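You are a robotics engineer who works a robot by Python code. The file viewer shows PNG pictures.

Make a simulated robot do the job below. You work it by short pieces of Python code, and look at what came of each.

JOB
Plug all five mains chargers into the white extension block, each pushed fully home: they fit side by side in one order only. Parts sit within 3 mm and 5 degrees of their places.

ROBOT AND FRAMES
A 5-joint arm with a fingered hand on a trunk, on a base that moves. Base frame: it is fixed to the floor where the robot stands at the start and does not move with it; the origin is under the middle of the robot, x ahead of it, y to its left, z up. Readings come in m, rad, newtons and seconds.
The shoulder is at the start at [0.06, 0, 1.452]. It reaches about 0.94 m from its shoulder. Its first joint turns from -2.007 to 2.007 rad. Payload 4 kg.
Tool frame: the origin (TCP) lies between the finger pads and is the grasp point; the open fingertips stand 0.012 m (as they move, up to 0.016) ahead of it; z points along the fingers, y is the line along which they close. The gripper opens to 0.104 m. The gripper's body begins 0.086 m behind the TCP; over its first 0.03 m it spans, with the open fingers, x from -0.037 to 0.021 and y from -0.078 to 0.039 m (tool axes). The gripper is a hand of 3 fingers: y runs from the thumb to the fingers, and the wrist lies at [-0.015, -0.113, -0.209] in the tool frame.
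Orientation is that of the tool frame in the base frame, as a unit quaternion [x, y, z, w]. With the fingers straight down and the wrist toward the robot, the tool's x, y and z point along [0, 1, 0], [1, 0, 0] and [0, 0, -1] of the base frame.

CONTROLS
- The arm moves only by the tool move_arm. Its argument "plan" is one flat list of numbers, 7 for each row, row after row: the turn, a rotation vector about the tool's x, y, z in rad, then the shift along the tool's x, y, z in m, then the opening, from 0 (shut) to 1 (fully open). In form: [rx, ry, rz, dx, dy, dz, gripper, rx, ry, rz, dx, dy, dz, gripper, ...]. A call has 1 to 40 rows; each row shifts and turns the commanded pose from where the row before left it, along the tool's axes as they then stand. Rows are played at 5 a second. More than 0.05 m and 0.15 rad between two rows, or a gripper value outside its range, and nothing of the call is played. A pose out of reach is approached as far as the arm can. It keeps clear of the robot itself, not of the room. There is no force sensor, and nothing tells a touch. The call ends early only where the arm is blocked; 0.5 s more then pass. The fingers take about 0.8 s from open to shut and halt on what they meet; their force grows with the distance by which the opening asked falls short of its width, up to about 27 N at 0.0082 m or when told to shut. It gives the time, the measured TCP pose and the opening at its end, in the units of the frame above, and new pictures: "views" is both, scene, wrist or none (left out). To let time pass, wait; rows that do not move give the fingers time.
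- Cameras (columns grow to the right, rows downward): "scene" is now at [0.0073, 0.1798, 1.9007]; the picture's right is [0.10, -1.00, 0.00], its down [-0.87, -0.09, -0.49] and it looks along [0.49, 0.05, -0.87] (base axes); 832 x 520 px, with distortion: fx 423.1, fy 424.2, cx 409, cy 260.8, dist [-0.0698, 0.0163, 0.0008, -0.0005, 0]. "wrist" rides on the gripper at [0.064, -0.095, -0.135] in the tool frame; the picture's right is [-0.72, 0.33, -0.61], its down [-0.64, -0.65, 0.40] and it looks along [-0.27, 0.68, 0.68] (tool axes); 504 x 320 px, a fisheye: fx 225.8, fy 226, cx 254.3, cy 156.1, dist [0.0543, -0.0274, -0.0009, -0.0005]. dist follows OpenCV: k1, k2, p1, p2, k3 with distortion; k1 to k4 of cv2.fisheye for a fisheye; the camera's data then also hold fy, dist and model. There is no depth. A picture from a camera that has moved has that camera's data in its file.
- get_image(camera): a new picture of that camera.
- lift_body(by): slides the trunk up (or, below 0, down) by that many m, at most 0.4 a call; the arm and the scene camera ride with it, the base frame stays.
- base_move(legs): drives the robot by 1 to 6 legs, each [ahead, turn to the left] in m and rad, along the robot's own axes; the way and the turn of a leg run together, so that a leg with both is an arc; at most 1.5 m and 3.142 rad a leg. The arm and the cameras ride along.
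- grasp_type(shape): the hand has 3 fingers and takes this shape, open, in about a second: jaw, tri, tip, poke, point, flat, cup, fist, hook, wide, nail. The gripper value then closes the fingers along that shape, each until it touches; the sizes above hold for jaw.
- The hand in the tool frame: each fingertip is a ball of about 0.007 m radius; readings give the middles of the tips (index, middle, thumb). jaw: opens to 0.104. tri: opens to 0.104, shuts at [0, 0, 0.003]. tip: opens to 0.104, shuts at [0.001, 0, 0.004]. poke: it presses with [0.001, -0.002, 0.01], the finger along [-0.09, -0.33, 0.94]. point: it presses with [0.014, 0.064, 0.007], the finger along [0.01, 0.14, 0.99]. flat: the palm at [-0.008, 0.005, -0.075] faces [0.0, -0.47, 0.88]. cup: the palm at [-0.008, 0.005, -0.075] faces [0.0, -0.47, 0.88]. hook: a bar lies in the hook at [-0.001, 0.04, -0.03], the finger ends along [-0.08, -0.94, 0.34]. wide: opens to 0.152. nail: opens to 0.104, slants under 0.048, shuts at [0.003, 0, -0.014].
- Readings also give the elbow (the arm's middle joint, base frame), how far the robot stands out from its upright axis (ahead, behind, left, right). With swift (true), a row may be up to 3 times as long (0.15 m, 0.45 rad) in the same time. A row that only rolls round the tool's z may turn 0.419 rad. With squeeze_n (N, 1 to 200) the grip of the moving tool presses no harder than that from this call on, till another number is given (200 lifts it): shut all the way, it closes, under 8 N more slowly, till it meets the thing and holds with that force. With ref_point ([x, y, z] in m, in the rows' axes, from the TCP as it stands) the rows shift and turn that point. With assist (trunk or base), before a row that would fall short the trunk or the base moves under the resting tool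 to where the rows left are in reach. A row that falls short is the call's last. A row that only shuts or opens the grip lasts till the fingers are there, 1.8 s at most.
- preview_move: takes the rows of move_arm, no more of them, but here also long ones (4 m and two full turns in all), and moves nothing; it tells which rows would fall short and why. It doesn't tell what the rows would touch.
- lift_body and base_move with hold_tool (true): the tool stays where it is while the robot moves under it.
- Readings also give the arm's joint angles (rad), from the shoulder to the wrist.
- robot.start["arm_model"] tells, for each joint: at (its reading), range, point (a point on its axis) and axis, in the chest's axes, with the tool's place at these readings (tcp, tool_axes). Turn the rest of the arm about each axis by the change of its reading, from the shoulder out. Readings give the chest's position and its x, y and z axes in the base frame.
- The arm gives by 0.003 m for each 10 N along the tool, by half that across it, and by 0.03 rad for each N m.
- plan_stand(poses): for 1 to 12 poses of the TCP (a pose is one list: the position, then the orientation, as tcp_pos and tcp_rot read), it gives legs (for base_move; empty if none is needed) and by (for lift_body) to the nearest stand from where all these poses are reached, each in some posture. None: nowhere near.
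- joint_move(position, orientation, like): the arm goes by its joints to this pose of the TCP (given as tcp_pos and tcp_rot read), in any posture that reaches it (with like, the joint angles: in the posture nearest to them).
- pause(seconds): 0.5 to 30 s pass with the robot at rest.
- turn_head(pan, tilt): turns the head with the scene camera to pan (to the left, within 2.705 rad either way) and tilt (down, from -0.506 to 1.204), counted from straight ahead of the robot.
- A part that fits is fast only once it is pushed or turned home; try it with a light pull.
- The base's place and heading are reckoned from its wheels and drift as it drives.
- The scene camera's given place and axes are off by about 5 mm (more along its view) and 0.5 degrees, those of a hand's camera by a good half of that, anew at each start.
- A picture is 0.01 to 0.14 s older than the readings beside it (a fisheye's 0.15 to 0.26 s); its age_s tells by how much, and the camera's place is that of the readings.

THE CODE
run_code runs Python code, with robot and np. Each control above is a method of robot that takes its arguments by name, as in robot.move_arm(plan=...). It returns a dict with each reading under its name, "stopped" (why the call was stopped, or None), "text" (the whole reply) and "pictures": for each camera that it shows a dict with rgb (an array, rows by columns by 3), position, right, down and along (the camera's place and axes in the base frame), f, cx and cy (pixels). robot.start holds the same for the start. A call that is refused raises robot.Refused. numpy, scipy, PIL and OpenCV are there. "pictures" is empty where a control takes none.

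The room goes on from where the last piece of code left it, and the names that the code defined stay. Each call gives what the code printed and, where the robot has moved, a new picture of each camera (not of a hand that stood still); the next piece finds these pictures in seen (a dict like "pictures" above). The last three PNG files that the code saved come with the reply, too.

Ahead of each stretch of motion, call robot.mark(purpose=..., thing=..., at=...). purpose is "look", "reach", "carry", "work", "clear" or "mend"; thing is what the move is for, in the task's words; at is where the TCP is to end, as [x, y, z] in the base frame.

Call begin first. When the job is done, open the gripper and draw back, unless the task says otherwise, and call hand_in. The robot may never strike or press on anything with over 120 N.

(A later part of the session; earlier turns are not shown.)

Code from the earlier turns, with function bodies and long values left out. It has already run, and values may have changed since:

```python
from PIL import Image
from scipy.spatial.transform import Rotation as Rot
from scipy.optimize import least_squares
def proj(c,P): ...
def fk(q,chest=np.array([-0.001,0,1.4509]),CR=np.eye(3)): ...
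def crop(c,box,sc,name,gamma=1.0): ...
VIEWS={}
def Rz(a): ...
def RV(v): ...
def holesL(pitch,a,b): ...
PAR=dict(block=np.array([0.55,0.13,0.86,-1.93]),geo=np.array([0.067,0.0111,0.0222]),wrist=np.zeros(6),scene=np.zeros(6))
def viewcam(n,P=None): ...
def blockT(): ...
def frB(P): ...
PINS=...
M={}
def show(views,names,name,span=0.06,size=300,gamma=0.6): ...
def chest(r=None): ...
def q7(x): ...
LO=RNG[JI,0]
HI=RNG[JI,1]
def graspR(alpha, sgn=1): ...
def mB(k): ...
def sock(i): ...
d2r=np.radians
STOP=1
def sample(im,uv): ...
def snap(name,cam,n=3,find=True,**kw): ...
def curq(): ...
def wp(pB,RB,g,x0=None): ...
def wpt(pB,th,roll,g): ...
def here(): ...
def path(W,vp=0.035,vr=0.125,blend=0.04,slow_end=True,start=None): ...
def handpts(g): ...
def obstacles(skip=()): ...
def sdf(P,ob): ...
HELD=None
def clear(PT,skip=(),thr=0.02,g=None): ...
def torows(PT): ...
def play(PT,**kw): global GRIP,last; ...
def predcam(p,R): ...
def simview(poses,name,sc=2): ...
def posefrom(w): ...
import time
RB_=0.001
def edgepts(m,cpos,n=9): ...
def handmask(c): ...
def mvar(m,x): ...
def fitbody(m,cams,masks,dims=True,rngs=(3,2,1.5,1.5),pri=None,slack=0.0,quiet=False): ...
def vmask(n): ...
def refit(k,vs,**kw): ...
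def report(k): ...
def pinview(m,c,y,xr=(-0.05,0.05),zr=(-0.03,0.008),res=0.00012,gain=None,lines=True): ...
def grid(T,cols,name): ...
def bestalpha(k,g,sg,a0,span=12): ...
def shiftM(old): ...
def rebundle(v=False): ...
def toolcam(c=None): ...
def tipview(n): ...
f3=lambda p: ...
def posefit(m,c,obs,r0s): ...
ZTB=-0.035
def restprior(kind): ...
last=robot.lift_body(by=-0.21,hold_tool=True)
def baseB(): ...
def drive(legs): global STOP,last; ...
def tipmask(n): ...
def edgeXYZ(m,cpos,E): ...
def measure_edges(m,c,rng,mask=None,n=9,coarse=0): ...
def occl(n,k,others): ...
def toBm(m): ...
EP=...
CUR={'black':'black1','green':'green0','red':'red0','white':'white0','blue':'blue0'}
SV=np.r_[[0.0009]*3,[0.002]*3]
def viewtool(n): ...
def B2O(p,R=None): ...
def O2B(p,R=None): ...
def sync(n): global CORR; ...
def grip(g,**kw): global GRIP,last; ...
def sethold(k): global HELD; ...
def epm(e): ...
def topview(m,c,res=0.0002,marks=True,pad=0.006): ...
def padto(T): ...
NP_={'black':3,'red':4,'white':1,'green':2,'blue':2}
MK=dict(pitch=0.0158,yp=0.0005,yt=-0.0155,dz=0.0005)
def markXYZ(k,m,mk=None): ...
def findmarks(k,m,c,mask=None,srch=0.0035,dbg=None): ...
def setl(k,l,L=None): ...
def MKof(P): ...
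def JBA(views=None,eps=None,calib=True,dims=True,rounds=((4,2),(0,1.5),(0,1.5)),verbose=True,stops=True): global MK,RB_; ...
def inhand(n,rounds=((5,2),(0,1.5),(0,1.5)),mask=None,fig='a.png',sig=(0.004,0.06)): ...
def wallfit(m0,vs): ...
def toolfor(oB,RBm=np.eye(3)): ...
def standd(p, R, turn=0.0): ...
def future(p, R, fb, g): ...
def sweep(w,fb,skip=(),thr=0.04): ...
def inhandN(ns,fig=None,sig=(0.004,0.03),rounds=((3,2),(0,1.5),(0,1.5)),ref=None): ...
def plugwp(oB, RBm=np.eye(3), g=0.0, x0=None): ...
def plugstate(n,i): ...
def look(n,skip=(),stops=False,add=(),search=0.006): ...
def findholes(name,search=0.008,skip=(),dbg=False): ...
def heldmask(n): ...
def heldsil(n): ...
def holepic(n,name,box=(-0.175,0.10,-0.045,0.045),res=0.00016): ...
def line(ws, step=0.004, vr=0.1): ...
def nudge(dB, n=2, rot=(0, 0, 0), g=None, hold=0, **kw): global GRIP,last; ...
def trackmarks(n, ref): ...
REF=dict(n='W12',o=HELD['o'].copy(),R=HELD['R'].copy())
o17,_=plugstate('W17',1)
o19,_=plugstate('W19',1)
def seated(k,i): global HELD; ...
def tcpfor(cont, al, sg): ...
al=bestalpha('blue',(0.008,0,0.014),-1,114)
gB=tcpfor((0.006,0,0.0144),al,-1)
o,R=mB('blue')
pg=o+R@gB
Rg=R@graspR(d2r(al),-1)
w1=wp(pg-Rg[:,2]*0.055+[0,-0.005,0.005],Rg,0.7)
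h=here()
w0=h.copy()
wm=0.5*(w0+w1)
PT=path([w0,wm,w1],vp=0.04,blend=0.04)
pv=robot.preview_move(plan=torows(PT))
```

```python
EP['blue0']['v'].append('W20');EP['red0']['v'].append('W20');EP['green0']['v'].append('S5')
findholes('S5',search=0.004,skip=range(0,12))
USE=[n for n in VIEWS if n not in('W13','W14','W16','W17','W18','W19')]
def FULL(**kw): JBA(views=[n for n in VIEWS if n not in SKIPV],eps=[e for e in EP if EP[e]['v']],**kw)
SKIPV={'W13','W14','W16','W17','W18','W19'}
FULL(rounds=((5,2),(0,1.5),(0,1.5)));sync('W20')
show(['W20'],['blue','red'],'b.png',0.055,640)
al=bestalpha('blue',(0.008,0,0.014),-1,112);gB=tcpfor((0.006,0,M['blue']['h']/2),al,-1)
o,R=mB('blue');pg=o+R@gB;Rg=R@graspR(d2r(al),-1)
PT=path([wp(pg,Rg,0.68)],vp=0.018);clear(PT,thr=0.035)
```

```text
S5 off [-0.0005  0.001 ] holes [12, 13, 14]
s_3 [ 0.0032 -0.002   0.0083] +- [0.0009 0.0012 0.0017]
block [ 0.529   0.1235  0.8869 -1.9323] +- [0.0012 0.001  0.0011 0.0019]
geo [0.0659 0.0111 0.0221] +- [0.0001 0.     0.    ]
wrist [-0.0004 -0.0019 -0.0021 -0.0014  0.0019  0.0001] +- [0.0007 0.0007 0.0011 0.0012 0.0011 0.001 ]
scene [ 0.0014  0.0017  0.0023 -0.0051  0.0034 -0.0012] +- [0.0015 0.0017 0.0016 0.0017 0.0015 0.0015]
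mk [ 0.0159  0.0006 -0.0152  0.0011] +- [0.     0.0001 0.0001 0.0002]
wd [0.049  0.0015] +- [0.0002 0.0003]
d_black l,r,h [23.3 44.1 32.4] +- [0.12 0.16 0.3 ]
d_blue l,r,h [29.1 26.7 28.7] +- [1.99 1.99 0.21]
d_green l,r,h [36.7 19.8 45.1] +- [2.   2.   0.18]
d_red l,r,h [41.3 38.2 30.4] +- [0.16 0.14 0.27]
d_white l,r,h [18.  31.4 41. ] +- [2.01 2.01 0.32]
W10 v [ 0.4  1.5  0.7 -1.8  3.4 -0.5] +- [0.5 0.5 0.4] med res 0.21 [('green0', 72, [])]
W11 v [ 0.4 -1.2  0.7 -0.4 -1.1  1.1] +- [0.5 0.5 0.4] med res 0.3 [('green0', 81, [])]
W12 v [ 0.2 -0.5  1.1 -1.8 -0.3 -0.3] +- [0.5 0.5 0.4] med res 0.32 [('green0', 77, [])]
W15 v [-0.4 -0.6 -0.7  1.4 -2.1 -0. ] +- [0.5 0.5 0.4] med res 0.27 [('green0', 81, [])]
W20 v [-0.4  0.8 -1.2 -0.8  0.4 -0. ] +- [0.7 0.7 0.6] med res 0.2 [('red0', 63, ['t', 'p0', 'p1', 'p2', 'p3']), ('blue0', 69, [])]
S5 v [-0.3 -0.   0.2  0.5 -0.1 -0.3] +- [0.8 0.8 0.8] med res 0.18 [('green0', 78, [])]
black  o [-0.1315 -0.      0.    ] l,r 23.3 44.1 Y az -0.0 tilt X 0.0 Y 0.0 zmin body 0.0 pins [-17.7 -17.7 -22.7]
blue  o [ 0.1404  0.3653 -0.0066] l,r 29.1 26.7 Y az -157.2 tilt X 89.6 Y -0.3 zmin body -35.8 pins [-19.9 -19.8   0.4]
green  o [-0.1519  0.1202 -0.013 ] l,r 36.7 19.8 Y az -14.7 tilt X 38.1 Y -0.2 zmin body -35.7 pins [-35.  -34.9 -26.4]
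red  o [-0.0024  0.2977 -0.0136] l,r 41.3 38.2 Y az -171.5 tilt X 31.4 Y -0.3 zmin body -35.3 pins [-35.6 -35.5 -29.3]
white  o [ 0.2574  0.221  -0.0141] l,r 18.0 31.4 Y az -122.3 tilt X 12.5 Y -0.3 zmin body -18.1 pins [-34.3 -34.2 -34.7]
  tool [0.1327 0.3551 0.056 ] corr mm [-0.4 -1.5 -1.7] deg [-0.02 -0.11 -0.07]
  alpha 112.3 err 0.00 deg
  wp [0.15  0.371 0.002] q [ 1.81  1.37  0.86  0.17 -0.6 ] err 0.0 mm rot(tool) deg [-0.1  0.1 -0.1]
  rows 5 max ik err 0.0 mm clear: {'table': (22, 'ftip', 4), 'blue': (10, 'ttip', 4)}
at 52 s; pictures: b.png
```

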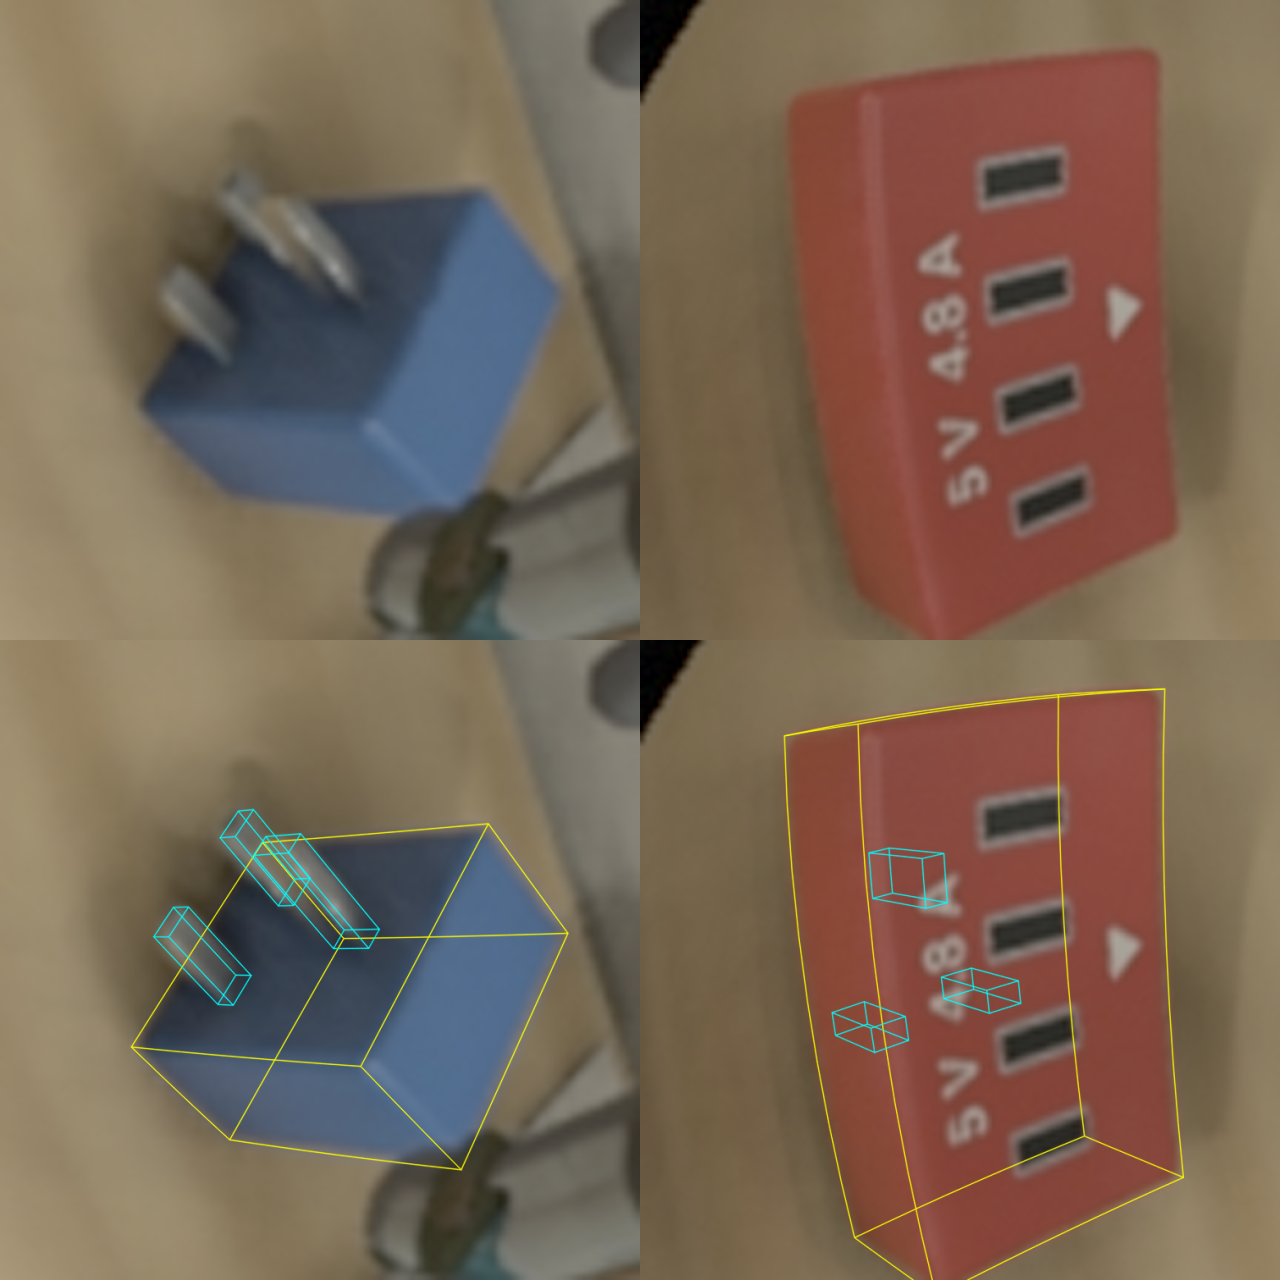

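```python
# offline check of the two ways to measure a held plug, against black's seated pose
HELD=dict(k='black',o=None,R=None);p8,R8=viewtool('W8');x=EP['black1']['x']
R8ref=dict(n='W8',o=R8.T@(x[:3]-p8),R=R8.T@RV(x[3:]))
for n in('W12','W18','W19'): trackmarks(n,R8ref);plugstate(n,1)
HELD=None
play(PT)
time.sleep(0.35);snap('W21','wrist',3,find=False);tipmask('W21');EP['blue0']['v'].append('W21');EP['red0']['v'].append('W21')
JBA(views=['W21'],eps=[],calib=False,dims=False,stops=False);sync('W21')
o,R=mB('blue');pt,Rt=viewtool('W21');print('tcp in plug frame',R.T@(pt-o),'wanted',gB)
show(['W21'],['blue'],'b.png',0.055,640)
```

```text
slip in grip mm [ 0.23 -1.12  0.19] deg [ 0.11  0.77 -0.44] rms 0.14
  plug o-sock mm [ 0.3  0.7 24. ] tips xy mm [0.29 0.99] rot deg [0.91 0.01 0.24]
  slip in grip mm [ 1.29 -1.06  0.53] deg [ 0.15  0.53 -0.42] rms 0.2
  plug o-sock mm [ 1.65 -0.09  0.37] tips xy mm [1.74 0.12] rot deg [ 0.65 -0.29  0.24]
  slip in grip mm [ 1.29 -1.29  0.46] deg [-0.1   0.66 -0.45] rms 0.19
  plug o-sock mm [ 1.58 -0.32  0.46] tips xy mm [ 1.64 -0.21] rot deg [ 0.36 -0.21  0.18]
  t 53.0 tcpB [0.1488 0.3695 0.0019] miss mm (tcp, fk) [-0.4  2.  -0.1] [-0.2  1.8 -0.2] rot deg [ 0.   0.1 -0.1] w 0.0696 q [ 1.808  1.365  0.869  0.162 -0.597] chest z 1.245
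W21 v [-1.5 -1.1  0.1 -0.9  1.  -1.9] +- [0.2 0.2 0.2] med res 0.24 [('red0', 34, ['p0', 'p1']), ('blue0', 39, [])]
  tool [0.1503 0.3694 0.0025] corr mm [ 1.  -1.8 -1. ] deg [-0.05  0.05 -0.23]
tcp in plug frame [0.0091 0.     0.0107] wanted [ 0.0086 -0.001   0.0114]
at 53 s; pictures: scene, wrist, b.png
```

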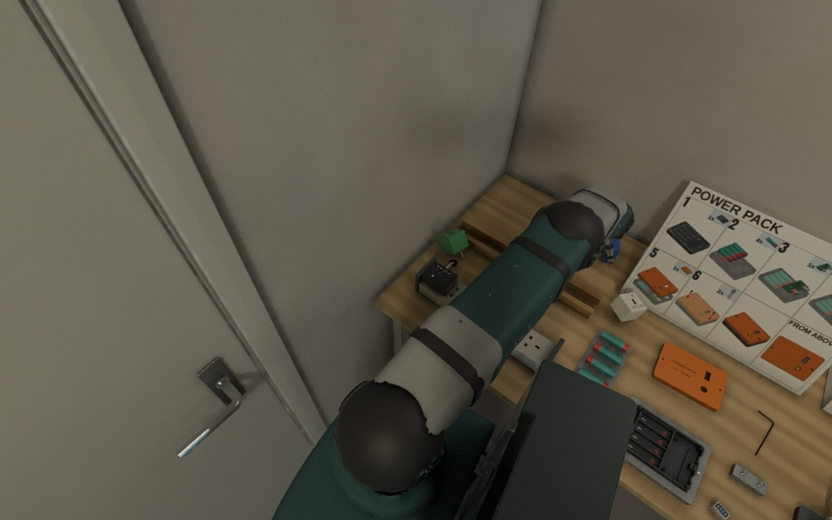

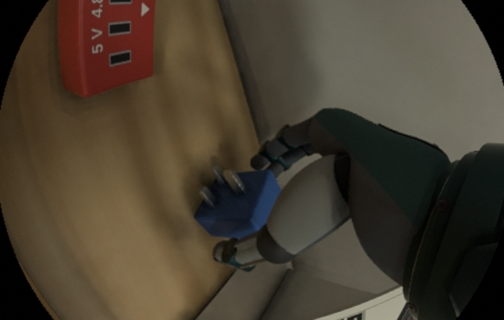

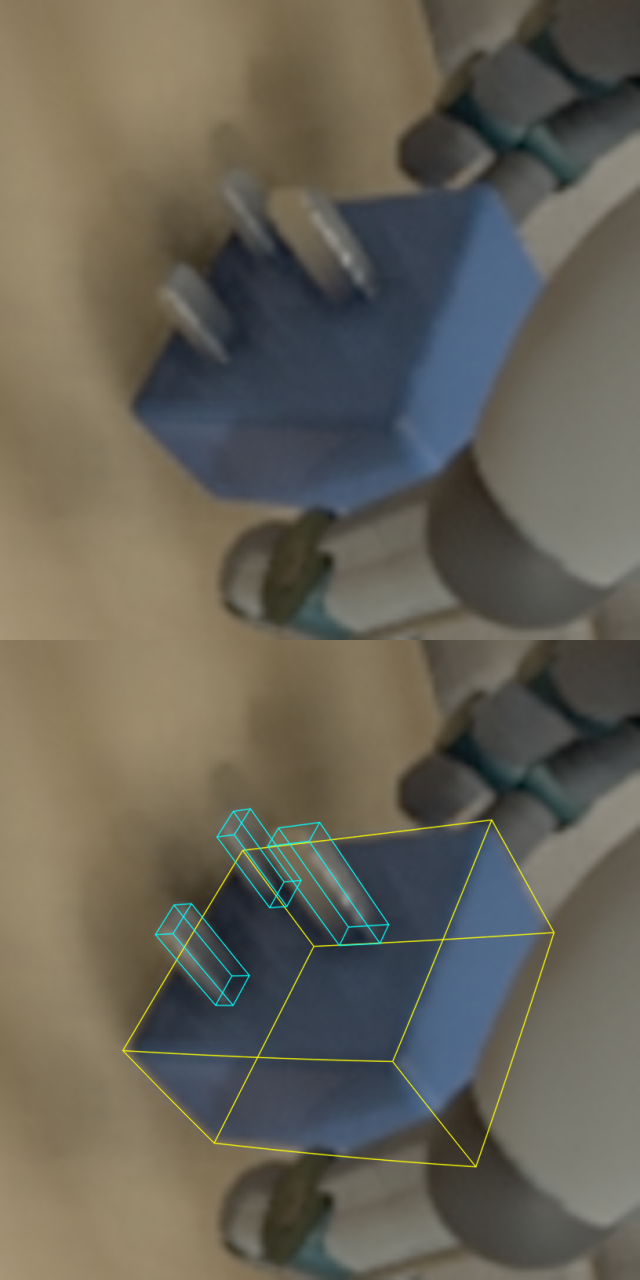

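```python
XT=0.0012
def markXYZ(k,m,mk=None):
    mk=mk or MK;xc=(m['r']-m['l'])/2;z=m['h']+mk['dz'];D={'t':np.array([XT,mk['yt'],z])}
    for i in range(NP_[k]): D['p%d'%i]=np.array([xc+(i-(NP_[k]-1)/2)*mk['pitch'],mk['yp'],z])
    return D
for k in('black','red','white','green'): setl(k,M[k]['l']-XT)
EP['blackIn']['x'][:3]=sock(1);M['black']['o']=frB(sock(1))
def takeup(k,n):
    global HELD
    pt,Rt=viewtool(n);o,Rm=mB(k);grip(0.0);HELD=dict(k=k,o=Rt.T@(o-pt),R=Rt.T@Rm);CUR[k]=None
    return dict(n=n,o=HELD['o'].copy(),R=HELD['R'].copy())
def placepose(up,xy,lift=0.0,x0=None,base=None,zfloor=None):
    # joints that hold the plug with its axis 'up' vertical, centre over xy, lowest point 'lift' above the table
    m=M[HELD['k']];ch=base or chest();cv=(lambda p,R:(p,R)) if base else O2B
    cen=HELD['o']+HELD['R']@[(m['r']-m['l'])/2,0,m['h']/2];upT=HELD['R']@np.array(up,float)
    pts=np.array([[a,b,c] for a in(-m['l'],m['r']) for b in(-m['w']/2,m['w']/2) for c in(0,m['h'])]+[[(lo[0]+hi[0])/2+s_*0.001,(lo[1]+hi[1])/2,lo[2]] for lo,hi in PINS for s_ in(-1,1)])
    hc=np.array([(m['r']-m['l'])/2,0,m['h']/2])@up-(pts@up).min();z=(ZTB if zfloor is None else zfloor)+hc+lift
    def res(x):
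        p,R=cv(*fk(q7(x),*ch)[:2]);return np.r_[p+R@cen-np.r_[xy,z],0.1*(R@upT-[0,0,1])]
    so=least_squares(res,np.clip(curq() if x0 is None else x0,LO+1e-3,HI-1e-3),bounds=(LO,HI));x=so.x;p,R=cv(*fk(q7(x),*ch)[:2]);Rm=R@HELD['R']
    print('  place q',x.round(2),'err %.1f mm'%(1000*np.linalg.norm(so.fun)),'tcp',p,'Y az %.1f'%np.degrees(np.arctan2(-Rm[0,1],Rm[1,1])))
    return np.r_[fk(q7(x),*chest())[0],x[1]+x[2]+x[3],x[4],0.0]
REF=takeup('blue','W21')
SPOT=np.array([0.035,0.098]);wpl=placepose([1,0,0],SPOT,0.02)
robot.mark(purpose="carry",thing="blue charger",at=list(wpl[:3]))
h=here();w0=h.copy();w0[:3]=B2O(O2B(h[:3])+[0,-0.01,0.06]);w1=wpl.copy();w1[:3]=B2O(O2B(wpl[:3])+[0.008,0.025,0.042])
PT=path([w0,w1,wpl],vp=0.038,blend=0.035);clear(PT,thr=0.03)
play(PT)
look('W22');inhandN(['W22'],'b.png',sig=(0.002,0.03));crop(VIEWS['W22']['c'],(0,0,504,320),3,'a.png',0.7)
```

```text
grip 0.0413 [[0.0059, 0.0274, 0.004], [-0.0107, 0.0288, 0.0036], [0.0006, -0.0293, 0.0026]] None
  place q [ 1.61  0.81  2.15 -0.56 -0.59] err 0.0 mm tcp [0.032  0.0959 0.0232] Y az -145.9
  rows 12 max ik err 0.0 mm clear: {'table': (14, 'body', 0), 'rail1': (26, 'body', 9)}
  t 57.5 tcpB [0.0337 0.0951 0.0237] miss mm (tcp, fk) [-1.4 -1.3  0.6] [-1.3 -0.8  0.4] rot deg [ 0.2 -0.  -0.1] w 0.04 q [ 1.609  0.805  2.154 -0.552 -0.595] chest z 1.245
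W22 off [ 0.0005 -0.002 ] holes [3, 5, 6, 7, 8]
W22 v [ 0.7 -1.1  1.7 -1.1 -1.  -1.2] +- [0.2 0.2 0.2] med res 0.47 []
  tool [0.0333 0.0973 0.0255] corr mm [1.2 0.5 1. ] deg [ 0.01 -0.12 -0.17]
   W22 103 {}
  change mm [ 0.89  1.07 -0.03] deg [ 0.44 -1.95  0.43]
at 58 s; pictures: scene, wrist, b.png, a.png
```

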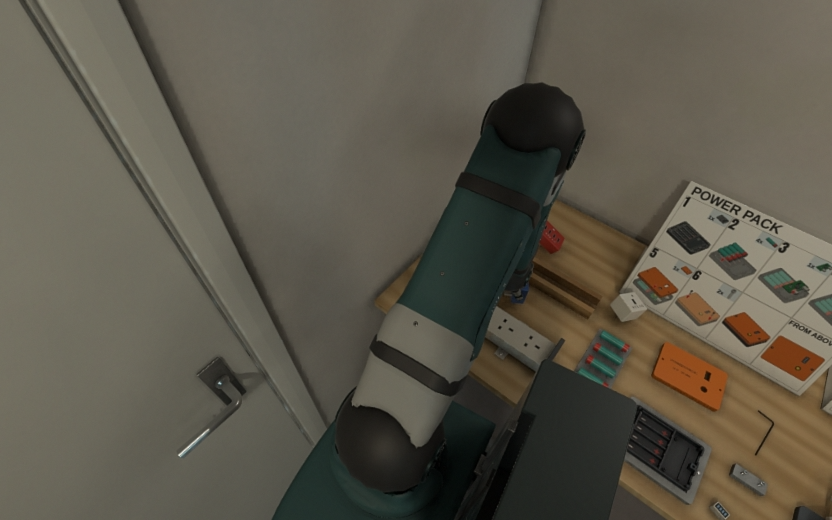

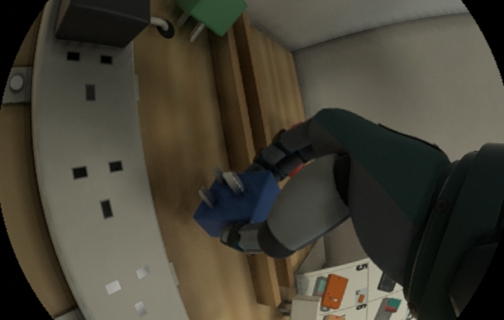

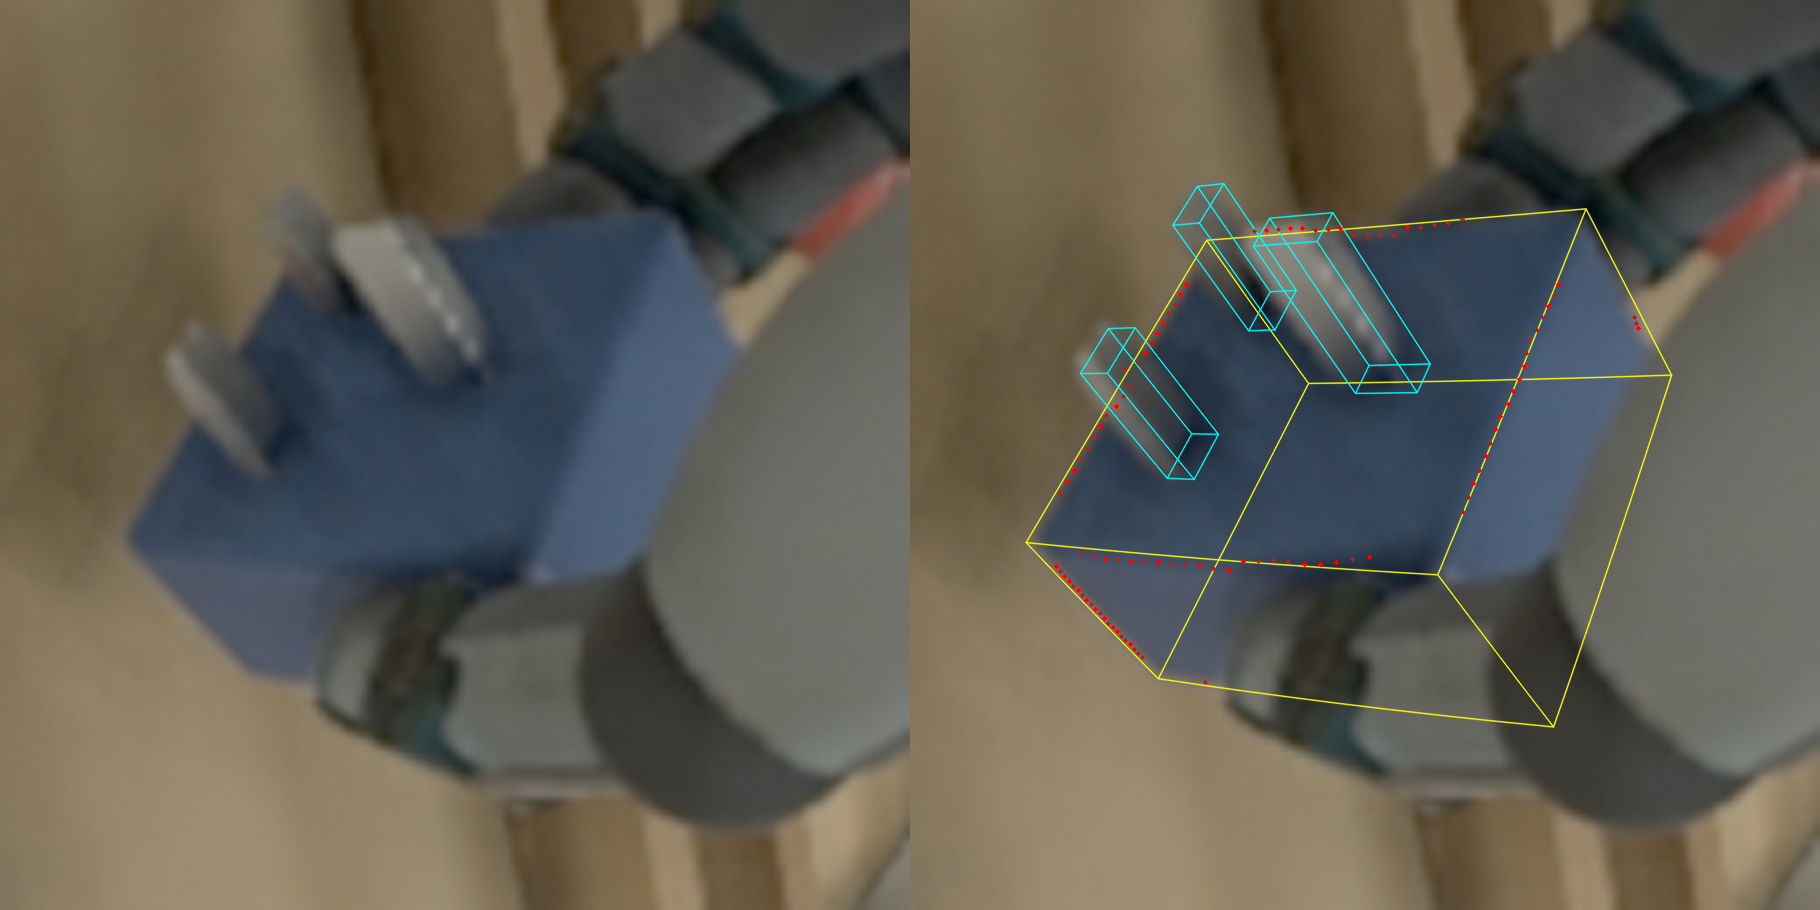

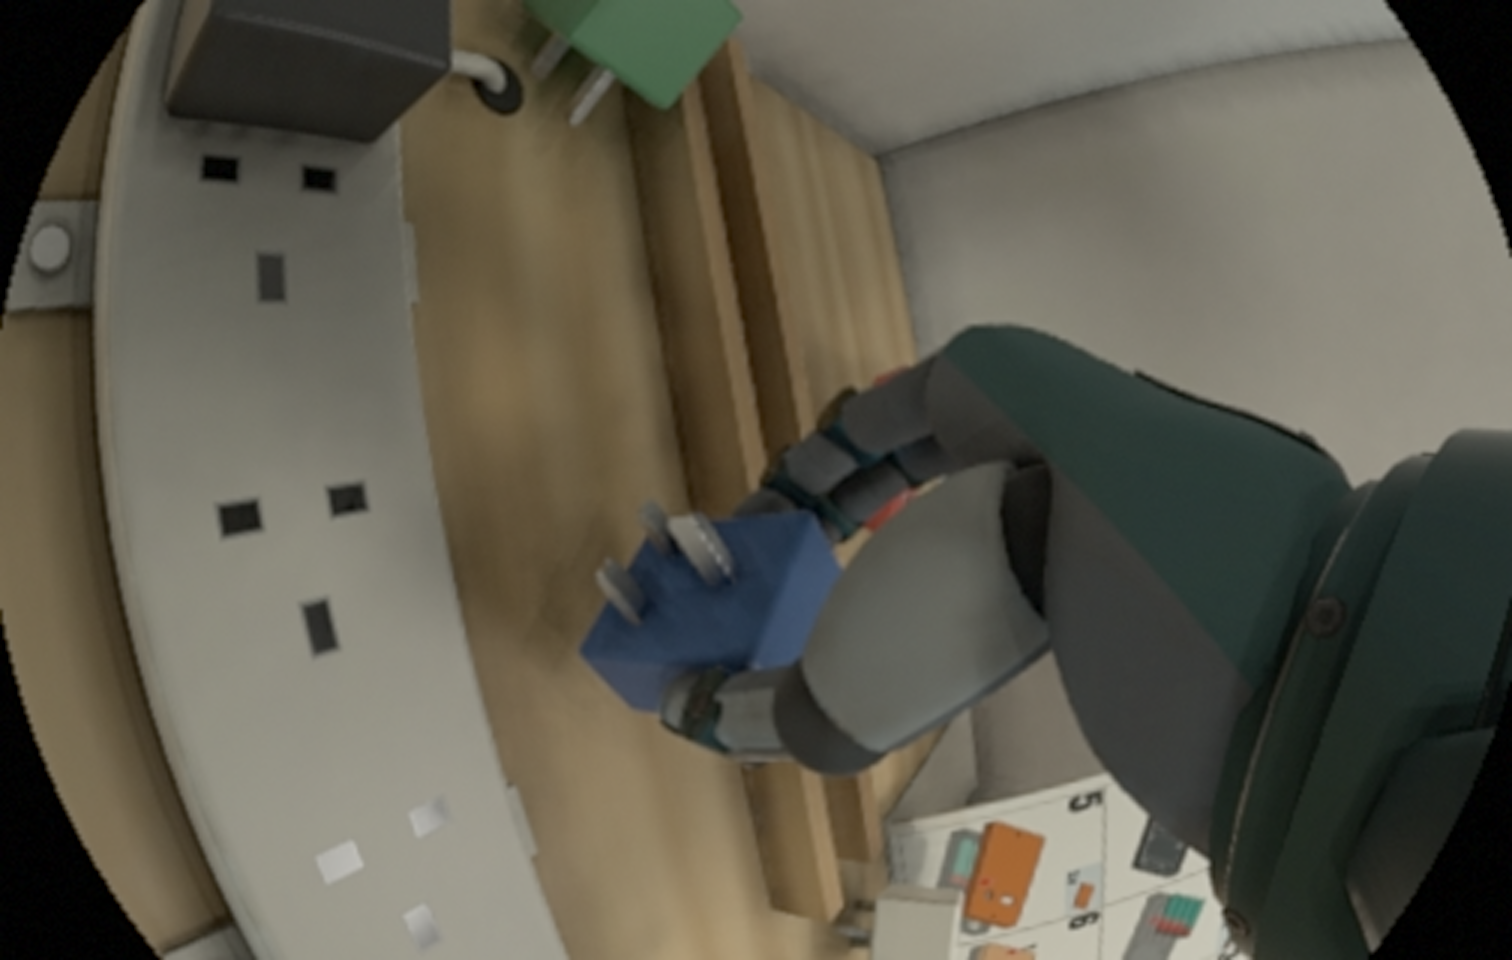

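```python
HELD['R']=HELD['R']@RV([0,d2r(0.8),0])
w=placepose([1,0,0],SPOT,-0.0006);PT=path([w],vp=0.009);clear(PT,thr=0.015);play(PT)
def putdown(k,ep,up):
    global HELD
    p,R=O2B(*fk(last['joint angles'],*chest())[:2]);o=p+R@HELD['o'];Rm=R@HELD['R'];u_=Rm@np.array(up,float);ax=np.cross(u_,[0,0,1]);Rm=RV(ax)@Rm
    EP[ep]=dict(k=k,x=np.r_[o,Rot.from_matrix(Rm).as_rotvec()],v=[]);CUR[k]=ep;M[k]['o']=frB(o);M[k]['R']=blockT()[1]@Rm;HELD=None;report(k)
robot.mark(purpose="clear",thing="blue charger",at=list(B2O([0.03,0.095,0.085])))
putdown('blue','blue1',[1,0,0]);grip(0.70)
look('W23',add=['blue1']);JBA(views=['W23'],eps=['blue1'],calib=False,dims=False,stops=False);show(['W23'],['blue'],'b.png',0.055,500)
al=bestalpha('blue',(0.003,0,0.02),1,68);gB=tcpfor((0.0,0,0.0162),al,1);print(gB)
o,R=mB('blue');pg=o+R@gB;Rg=R@graspR(d2r(al),1);wg=wp(pg,Rg,0.7);w2=wp(pg-Rg[:,2]*0.055,Rg,0.7)
p,Rn=O2B(*fk(last['joint angles'],*chest())[:2]);h=here();w0=h.copy();w0[:3]=B2O(p-Rn[:,2]*0.055)
wm=0.5*(w0+w2);wm[2]+=0.045
PT=path([w0,wm,w2],vp=0.035,vr=0.14,blend=0.03);clear(PT,thr=0.03)
pv=robot.preview_move(plan=torows(PT));print(pv['text'])
```

```text
place q [ 1.6   0.88  2.13 -0.6  -0.62] err 0.0 mm tcp [0.0313 0.0966 0.0019] Y az -144.0
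  rows 5 max ik err 0.0 mm clear: {'table': (-3, 'body', 4)}
  t 58.7 tcpB [0.0317 0.0958 0.0034] miss mm (tcp, fk) [-0.9 -0.   1.5] [0.1 0.4 0.9] rot deg [-0.4 -0.3  0. ] w 0.04 q [ 1.602  0.876  2.131 -0.614 -0.621] chest z 1.2445
  o [ 0.023   0.0896 -0.0056] l,r 29.1 26.7 Y az -143.9 tilt X 90.0 Y -0.0 zmin body -34.7 pins [-18.7 -18.7   1.5]
  grip 0.0736 [[0.0054, 0.0435, 0.0044], [-0.0112, 0.0439, 0.0045], [-0.0002, -0.0444, 0.0026]] None
W23 off [0.    0.001] holes [3, 4, 5, 6, 7, 8, 9]
W23 v [-0.9  0.7 -0.5 -3.4 -3.   0. ] +- [0.1 0.1 0.1] med res 0.47 [('blue1', 36, [])]
  tool [ 0.0303  0.0949 -0.0005] corr mm [-0.1 -1.1 -0.6] deg [ 0.12 -0.12 -0.16]
W23 v [-0.5  0.5 -0.4 -1.4  0.5 -0.6] +- [0.2 0.1 0.1] med res 0.35 [('blue1', 40, [])]
blue  o [ 0.0227  0.0867 -0.0046] l,r 29.1 26.7 Y az -142.9 tilt X 88.6 Y -0.1 zmin body -34.4 pins [-17.3 -17.2   3.1]
  alpha 62.9 err 0.00 deg
[0.0023 0.001  0.0194]
  wp [ 0.039  0.098 -0.003] q [1.66 1.41 0.82 1.71 2.4 ] err 0.0 mm rot(tool) deg [ 0. -0.  0.]
  wp [0.06  0.113 0.046] q [1.71 1.35 0.78 1.8  2.37] err 0.1 mm rot(tool) deg [ 1.3 -1.   0.9]
  rows 28 max ik err 0.0 mm clear: {'block': (21, 'ttip', 0), 'rail1': (28, 'ftip', 0), 'blue': (10, 'ttip', 0)}
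every row is in reach
fingertips at the last pose, as now bent (base frame): [[0.571, 0.01, 0.926], [0.567, 0.024, 0.935], [0.655, 0.037, 0.931]]
at 60 s; pictures: scene, wrist, b.png
```

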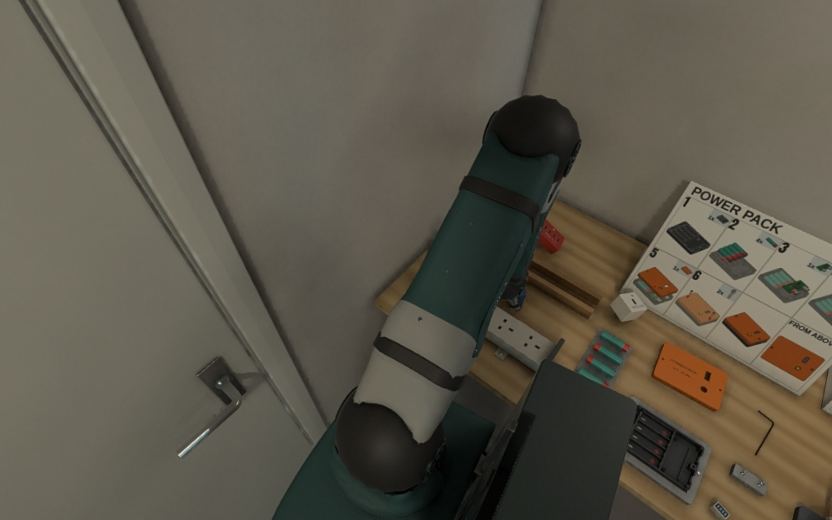

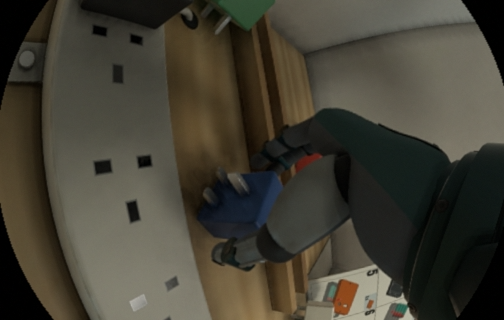

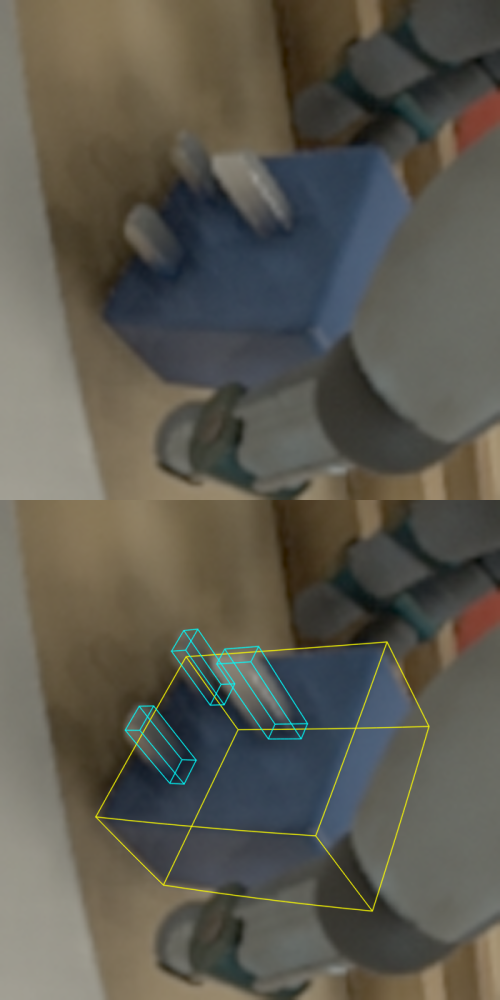

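```python
robot.mark(purpose="reach",thing="blue charger",at=list(B2O(pg)))
play(PT)
look('W24',add=['blue1'],search=0.008)
crop(VIEWS['W24']['c'],(0,0,504,320),3,'a.png',0.7);show(['W24'],['blue'],'b.png',0.055,640)
```

```text
t 65.9 tcpB [0.0596 0.1141 0.0447] miss mm (tcp, fk) [ 0.7 -0.  -0.8] [1.8 0.  0.2] rot deg [-0.1 -0.   0. ] w 0.0735 q [1.705 1.361 0.766 1.81  2.374] chest z 1.245
W24 off [0.0005 0.003 ] holes [3, 4, 9, 12, 13, 14]
W24 v [-2.6  0.5  0.2  4.2 -1.6  0.7] +- [0.3 0.3 0.4] med res 0.59 [('blue1', 39, ['p0', 'p1'])]
  tool [0.0593 0.113  0.0451] corr mm [ 0.1 -3.3 -1.3] deg [-0.11  0.24 -0.04]
at 66 s; pictures: scene, wrist, a.png, b.png
```

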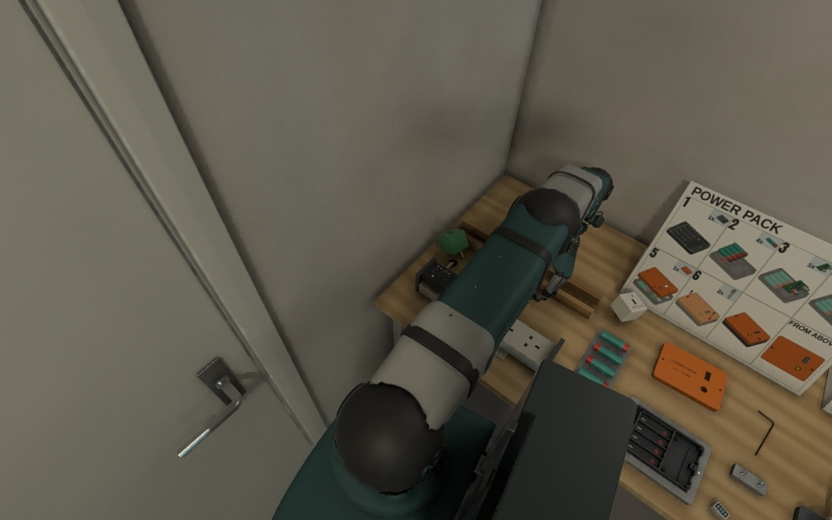

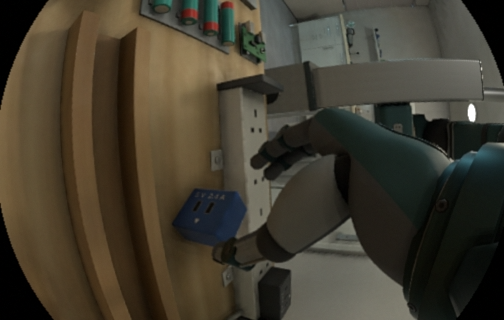

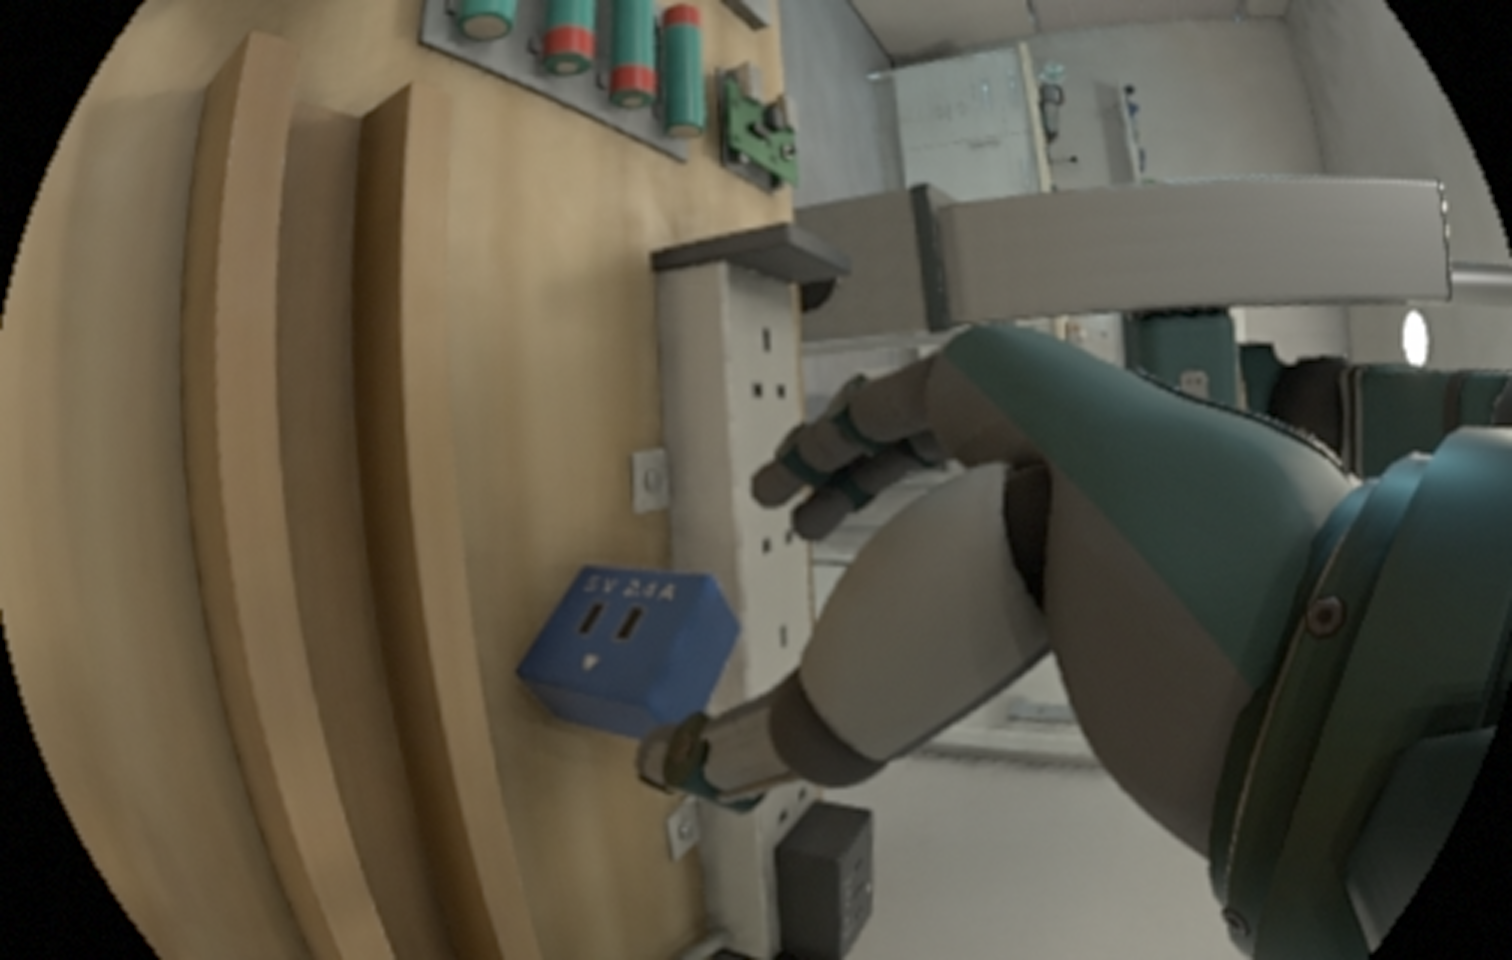

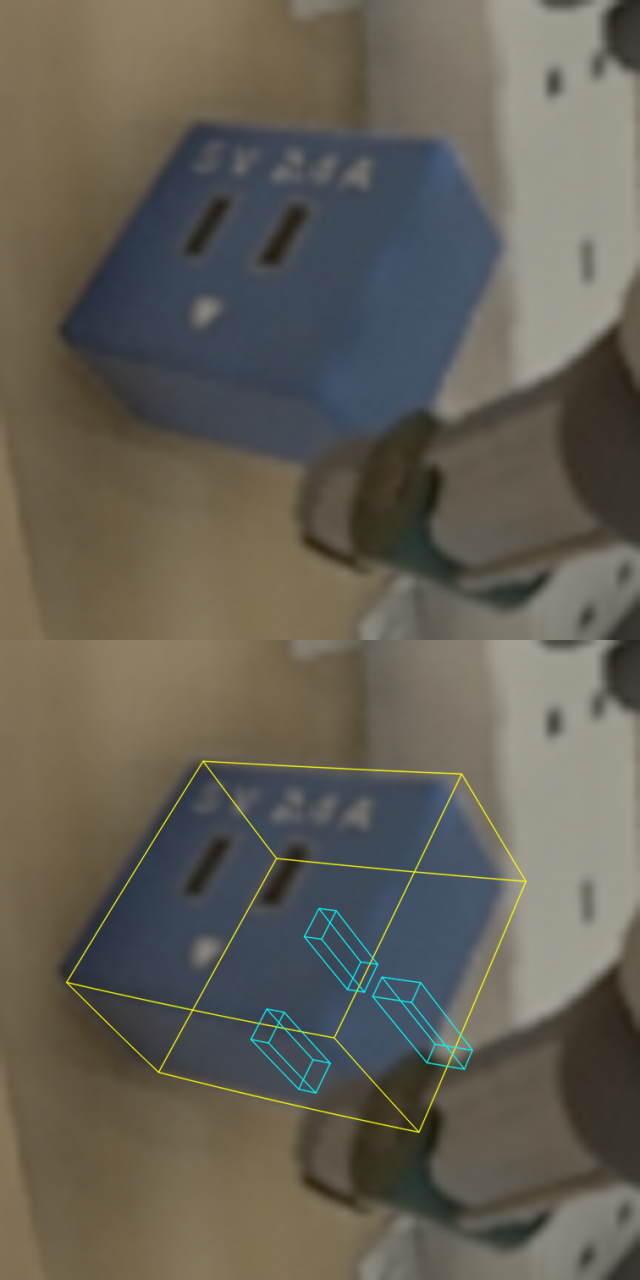

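```python
import inspect
ZTB=-0.0353
def restres(P,e):
    E=EP[e];x=P['e_'+e];R=RV(x[3:]);k=E['k'];l,r_,h=P.get('d_'+k,(M[k]['l'],M[k]['r'],M[k]['h']));o=[R[2,1]/0.004];t=E.get('rest')
    if t=='end': o+=[R[2,2]/0.004,(x[2]-l-ZTB)/0.0006]
    if t=='l': o+=[((x[:3]+R@[-l,0,0])[2]+0.0005-ZTB)/0.0006]
    if t=='r': o+=[((x[:3]+R@[r_,0,0])[2]+0.0005-ZTB)/0.0006]
    if t=='pins': o+=[((x[:3]+R@[-0.012,0,-0.0177])[2]-ZTB)/0.001,(R[2,0]-0.217)/0.005]
    return np.array(o)
for e,t in dict(black1='r',blue0='end',blue1='end',green0='l',red0='l',white0='pins').items(): EP[e]['rest']=t
def JBA(views=None,eps=None,calib=True,dims=True,rounds=((4,2),(0,1.5),(0,1.5)),verbose=True,stops=True):
    global RB_,MK
    views=views or list(VIEWS);eps=list(EP) if eps is None else eps
    for n in views: PAR.setdefault('v_'+n,np.zeros(6))
    ks=sorted({EP[e]['k'] for e in eps})
    for coarse,rng in rounds:
        X={'v_'+n:PAR['v_'+n] for n in views}
        for n in views:
            st=VIEWS[n]['stop']
            if st>0 and stops: X['s_%d'%st]=PAR.setdefault('s_%d'%st,np.zeros(3))
        if calib: X.update({k:PAR[k] for k in('block','geo','wrist','scene','mk','wd')})
        for e in eps: X['e_'+e]=EP[e]['x']
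        if dims:
            for k in ks: X['d_'+k]=np.array([M[k]['l'],M[k]['r'],M[k]['h']])
        def model(P,e):
            k=EP[e]['k'];x=P.get('e_'+e,EP[e]['x']);Rb=Rz(P['block'][3]);m=dict(M[k]);m['o']=P['block'][:3]+Rb@x[:3];m['R']=Rb@RV(x[3:]);m['w']=P['wd'][0]
            if 'd_'+k in P: m['l'],m['r'],m['h']=P['d_'+k]
            return m
        OB={n:[] for n in views};RB_=PAR['wd'][1];MK=MKof(PAR)
        for e in EP:
            for n in EP[e]['v']:
                if n in views:
                    m=model(PAR,e);c=viewcam(n);ob=measure_edges(m,c,rng,vmask(n),coarse=coarse);mk=findmarks(EP[e]['k'],m,c,vmask(n),srch=0.005 if coarse else 0.0035)
                    if len(ob[0])>4: OB[n].append((e,ob,mk))
        keys=list(X);off=np.r_[0,np.cumsum([len(X[k]) for k in keys])];sl={k:slice(off[i],off[i+1]) for i,k in enumerate(keys)}
        def un(x): return {**PAR,**{k:x[sl[k]] for k in keys}}
        def vres(P,n):
            global RB_
            RB_=P['wd'][1];V=VIEWS[n];c=viewcam(n,P);o=[np.zeros(0)];hk=[k for k in V['pts'] if k[0]=='h']
            if hk:
                H=holesL(*P['geo'])[[int(k[1:]) for k in hk]]@Rz(P['block'][3]).T+P['block'][:3]
                o.append(((proj(c,H)-np.array([V['pts'][k] for k in hk]))/0.1).ravel())
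            for e,(E,tg,N,w),mk in OB[n]:
                m=model(P,e);o.append(((proj(c,edgeXYZ(m,c['position'],E)[0])-tg)*N).sum(1)*w/0.5)
                if mk:
                    D=markXYZ(EP[e]['k'],m,MKof(P));o.append(((proj(c,np.array([D[a] for a in mk])@m['R'].T+m['o'])-np.array(list(mk.values())))/0.1).ravel())
            return np.concatenate(o)
        def pres(P):
            o=[P['v_'+n]/SV for n in views]+[P['wrist']/np.r_[[0.003]*3,[0.005]*3],P['scene']/np.r_[0.005,0.005,0.008,[0.009]*3],(P['geo'][1:]-[0.0111,0.0222])/0.0002]
            o+=[P[k]/np.array([0.05,0.05,0.1]) for k in keys if k[:2]=='s_']
            o+=[(P['e_'+e]-EP[e]['x'])/np.r_[[0.02]*3,[0.2]*3] for e in eps]+[restres(P,e) for e in eps]
            o+=[(P['mk']-[0.016,0,-0.015,0.0003])/[0.002,0.003,0.003,0.0007],(P['wd']-[0.048,0.0015])/[0.002,0.0007]]
            if dims: o+=[np.array([((P['d_'+k][1]-P['d_'+k][0])-(M[k]['r']-M[k]['l']))/0.004]) for k in ks]
            return np.concatenate(o)
        dep={n:{'v_'+n,'s_%d'%VIEWS[n]['stop'],'block','geo','mk','wd',VIEWS[n]['cam']}|{'e_'+o[0] for o in OB[n]}|{'d_'+EP[o[0]]['k'] for o in OB[n]} for n in views}
        x=np.concatenate([X[k] for k in keys])
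        for it in range(4):
            P=un(x);r0={n:vres(P,n) for n in views};p0=pres(P);J={n:np.zeros((len(r0[n]),len(x))) for n in views};Jp=np.zeros((len(p0),len(x)))
            for k in keys:
                for j in range(sl[k].start,sl[k].stop):
                    y=x.copy();y[j]+=1e-6;Q=un(y);Jp[:,j]=(pres(Q)-p0)/1e-6
                    for n in views:
                        if k in dep[n]: J[n][:,j]=(vres(Q,n)-r0[n])/1e-6
            r=np.concatenate([r0[n] for n in views]);Jv=np.vstack([J[n] for n in views]);dx=np.zeros(len(x))
            for i_ in range(6):
                w=1/(1+((r+Jv@dx)/(1.5 if it or i_>2 else (30,8,3)[i_]))**2)
                A=Jv.T@(Jv*w[:,None])+Jp.T@Jp;dx=-np.linalg.solve(A+1e-3*np.eye(len(x)),Jv.T@(w*r)+Jp.T@p0)
            x=x+dx
            if abs(dx).max()<1e-4: break
        P=un(x)
        for k in keys:
            if k[:2]=='e_': EP[k[2:]]['x']=P[k].copy()
            elif k[:2]=='d_': M[k[2:]]['l'],M[k[2:]]['r'],M[k[2:]]['h']=P[k]
            else: PAR[k]=P[k].copy()
        RB_=PAR['wd'][1];MK=MKof(PAR)
        for m in M.values(): m['w']=PAR['wd'][0]
    for k,e in CUR.items():
        if e: M[k]['o']=frB(EP[e]['x'][:3]);M[k]['R']=blockT()[1]@RV(EP[e]['x'][3:])
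    sd=np.sqrt(np.diag(np.linalg.inv(A+1e-3*np.eye(len(x)))))
    if verbose:
        for k in keys:
            if k[:2]=='d_': print(k,'l,r,h',np.round(P[k]*1000,1),'+-',(sd[sl[k]]*1000).round(2))
            elif k in('geo','wrist','mk','wd','s_%d'%STOP): print(k,P[k],'+-',sd[sl[k]])
        for n in views[-4:]: print(n,'v',(P['v_'+n]*1000).round(1),'+-',(sd[sl['v_'+n]]*1000).round(1)[:3],'med res',np.median(abs(r0[n])).round(2) if len(r0[n]) else None,[(e,len(o[0]),list(mk)) for e,o,mk in OB[n]])
        for k in ks:
            if CUR[k] and CUR[k][-2:]!='In': print(k,end='');report(k)
EP['blackIn']['x'][:3]=sock(1)
FULL(rounds=((5,2),(0,1.5),(0,1.5)));sync('W24')
D=[];findmarks('blue',M['blue'],viewcam('W24'),vmask('W24'),dbg=D,srch=0.005);print(D)
show(['W24'],['blue','black'],'b.png',0.055,640);Image.fromarray(topview(M['blue'],viewcam('W24'),0.0001)).save('a.png')
```

```text
s_3 [ 0.003  -0.0018  0.0082] +- [0.0008 0.001  0.0016]
geo [0.0659 0.0111 0.0222] +- [0.0001 0.     0.    ]
wrist [-0.0004 -0.0018 -0.0009 -0.0016  0.0011 -0.0011] +- [0.0006 0.0004 0.0006 0.0009 0.0009 0.0009]
mk [ 0.0159  0.0007 -0.0151  0.001 ] +- [0.     0.0001 0.0001 0.0001]
wd [0.049  0.0015] +- [0.0002 0.0003]
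d_black l,r,h [22.1 45.3 32.5] +- [0.11 0.14 0.28]
d_blue l,r,h [28.6 27.2 28.6] +- [0.22 0.22 0.2 ]
d_green l,r,h [35.6 21.  45.1] +- [2.   2.   0.16]
d_red l,r,h [40.2 39.5 30.6] +- [0.14 0.13 0.24]
d_white l,r,h [15.2 34.1 41.1] +- [1.86 1.87 0.3 ]
W21 v [-1.  -0.6 -0.3 -0.8  0.7 -1.3] +- [0.5 0.5 0.4] med res 0.18 [('red0', 34, ['p0', 'p1']), ('blue0', 39, [])]
W22 v [ 0.8 -0.8  1.5 -0.9 -1.1 -0.7] +- [0.4 0.5 0.3] med res 0.3 []
W23 v [-0.4  0.7 -0.7 -0.4  0.7 -0. ] +- [0.4 0.5 0.3] med res 0.43 [('blue1', 38, [])]
W24 v [-0.4 -0.   0.4  2.8 -2.1  2.1] +- [0.8 0.7 0.5] med res 0.29 [('blue1', 59, ['t', 'p0', 'p1'])]
blue  o [ 0.0229  0.0888 -0.0074] l,r 28.6 27.2 Y az -144.8 tilt X 89.8 Y -0.1 zmin body -36.2 pins [-20.5 -20.5  -0.3]
green  o [-0.1529  0.1206 -0.0138] l,r 35.6 21.0 Y az -14.7 tilt X 38.1 Y -0.1 zmin body -35.8 pins [-35.8 -35.8 -27.3]
red  o [-0.0014  0.2981 -0.0144] l,r 40.2 39.5 Y az -171.4 tilt X 31.4 Y -0.2 zmin body -35.5 pins [-36.4 -36.3 -30.1]
white  o [ 0.2591  0.2235 -0.0149] l,r 15.2 34.1 Y az -122.3 tilt X 12.5 Y -0.1 zmin body -18.3 pins [-35.  -35.  -35.5]
  tool [0.0595 0.1143 0.0461] corr mm [ 0.1 -1.  -1.3] deg [-0.06  0.17  0.04]
[('t', [-0.02, 0.04], 0.95), ('p0', [0.01, -0.08], 0.93), ('p1', [0.24, 0.1], 0.96)]
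at 66 s; pictures: b.png, a.png
```

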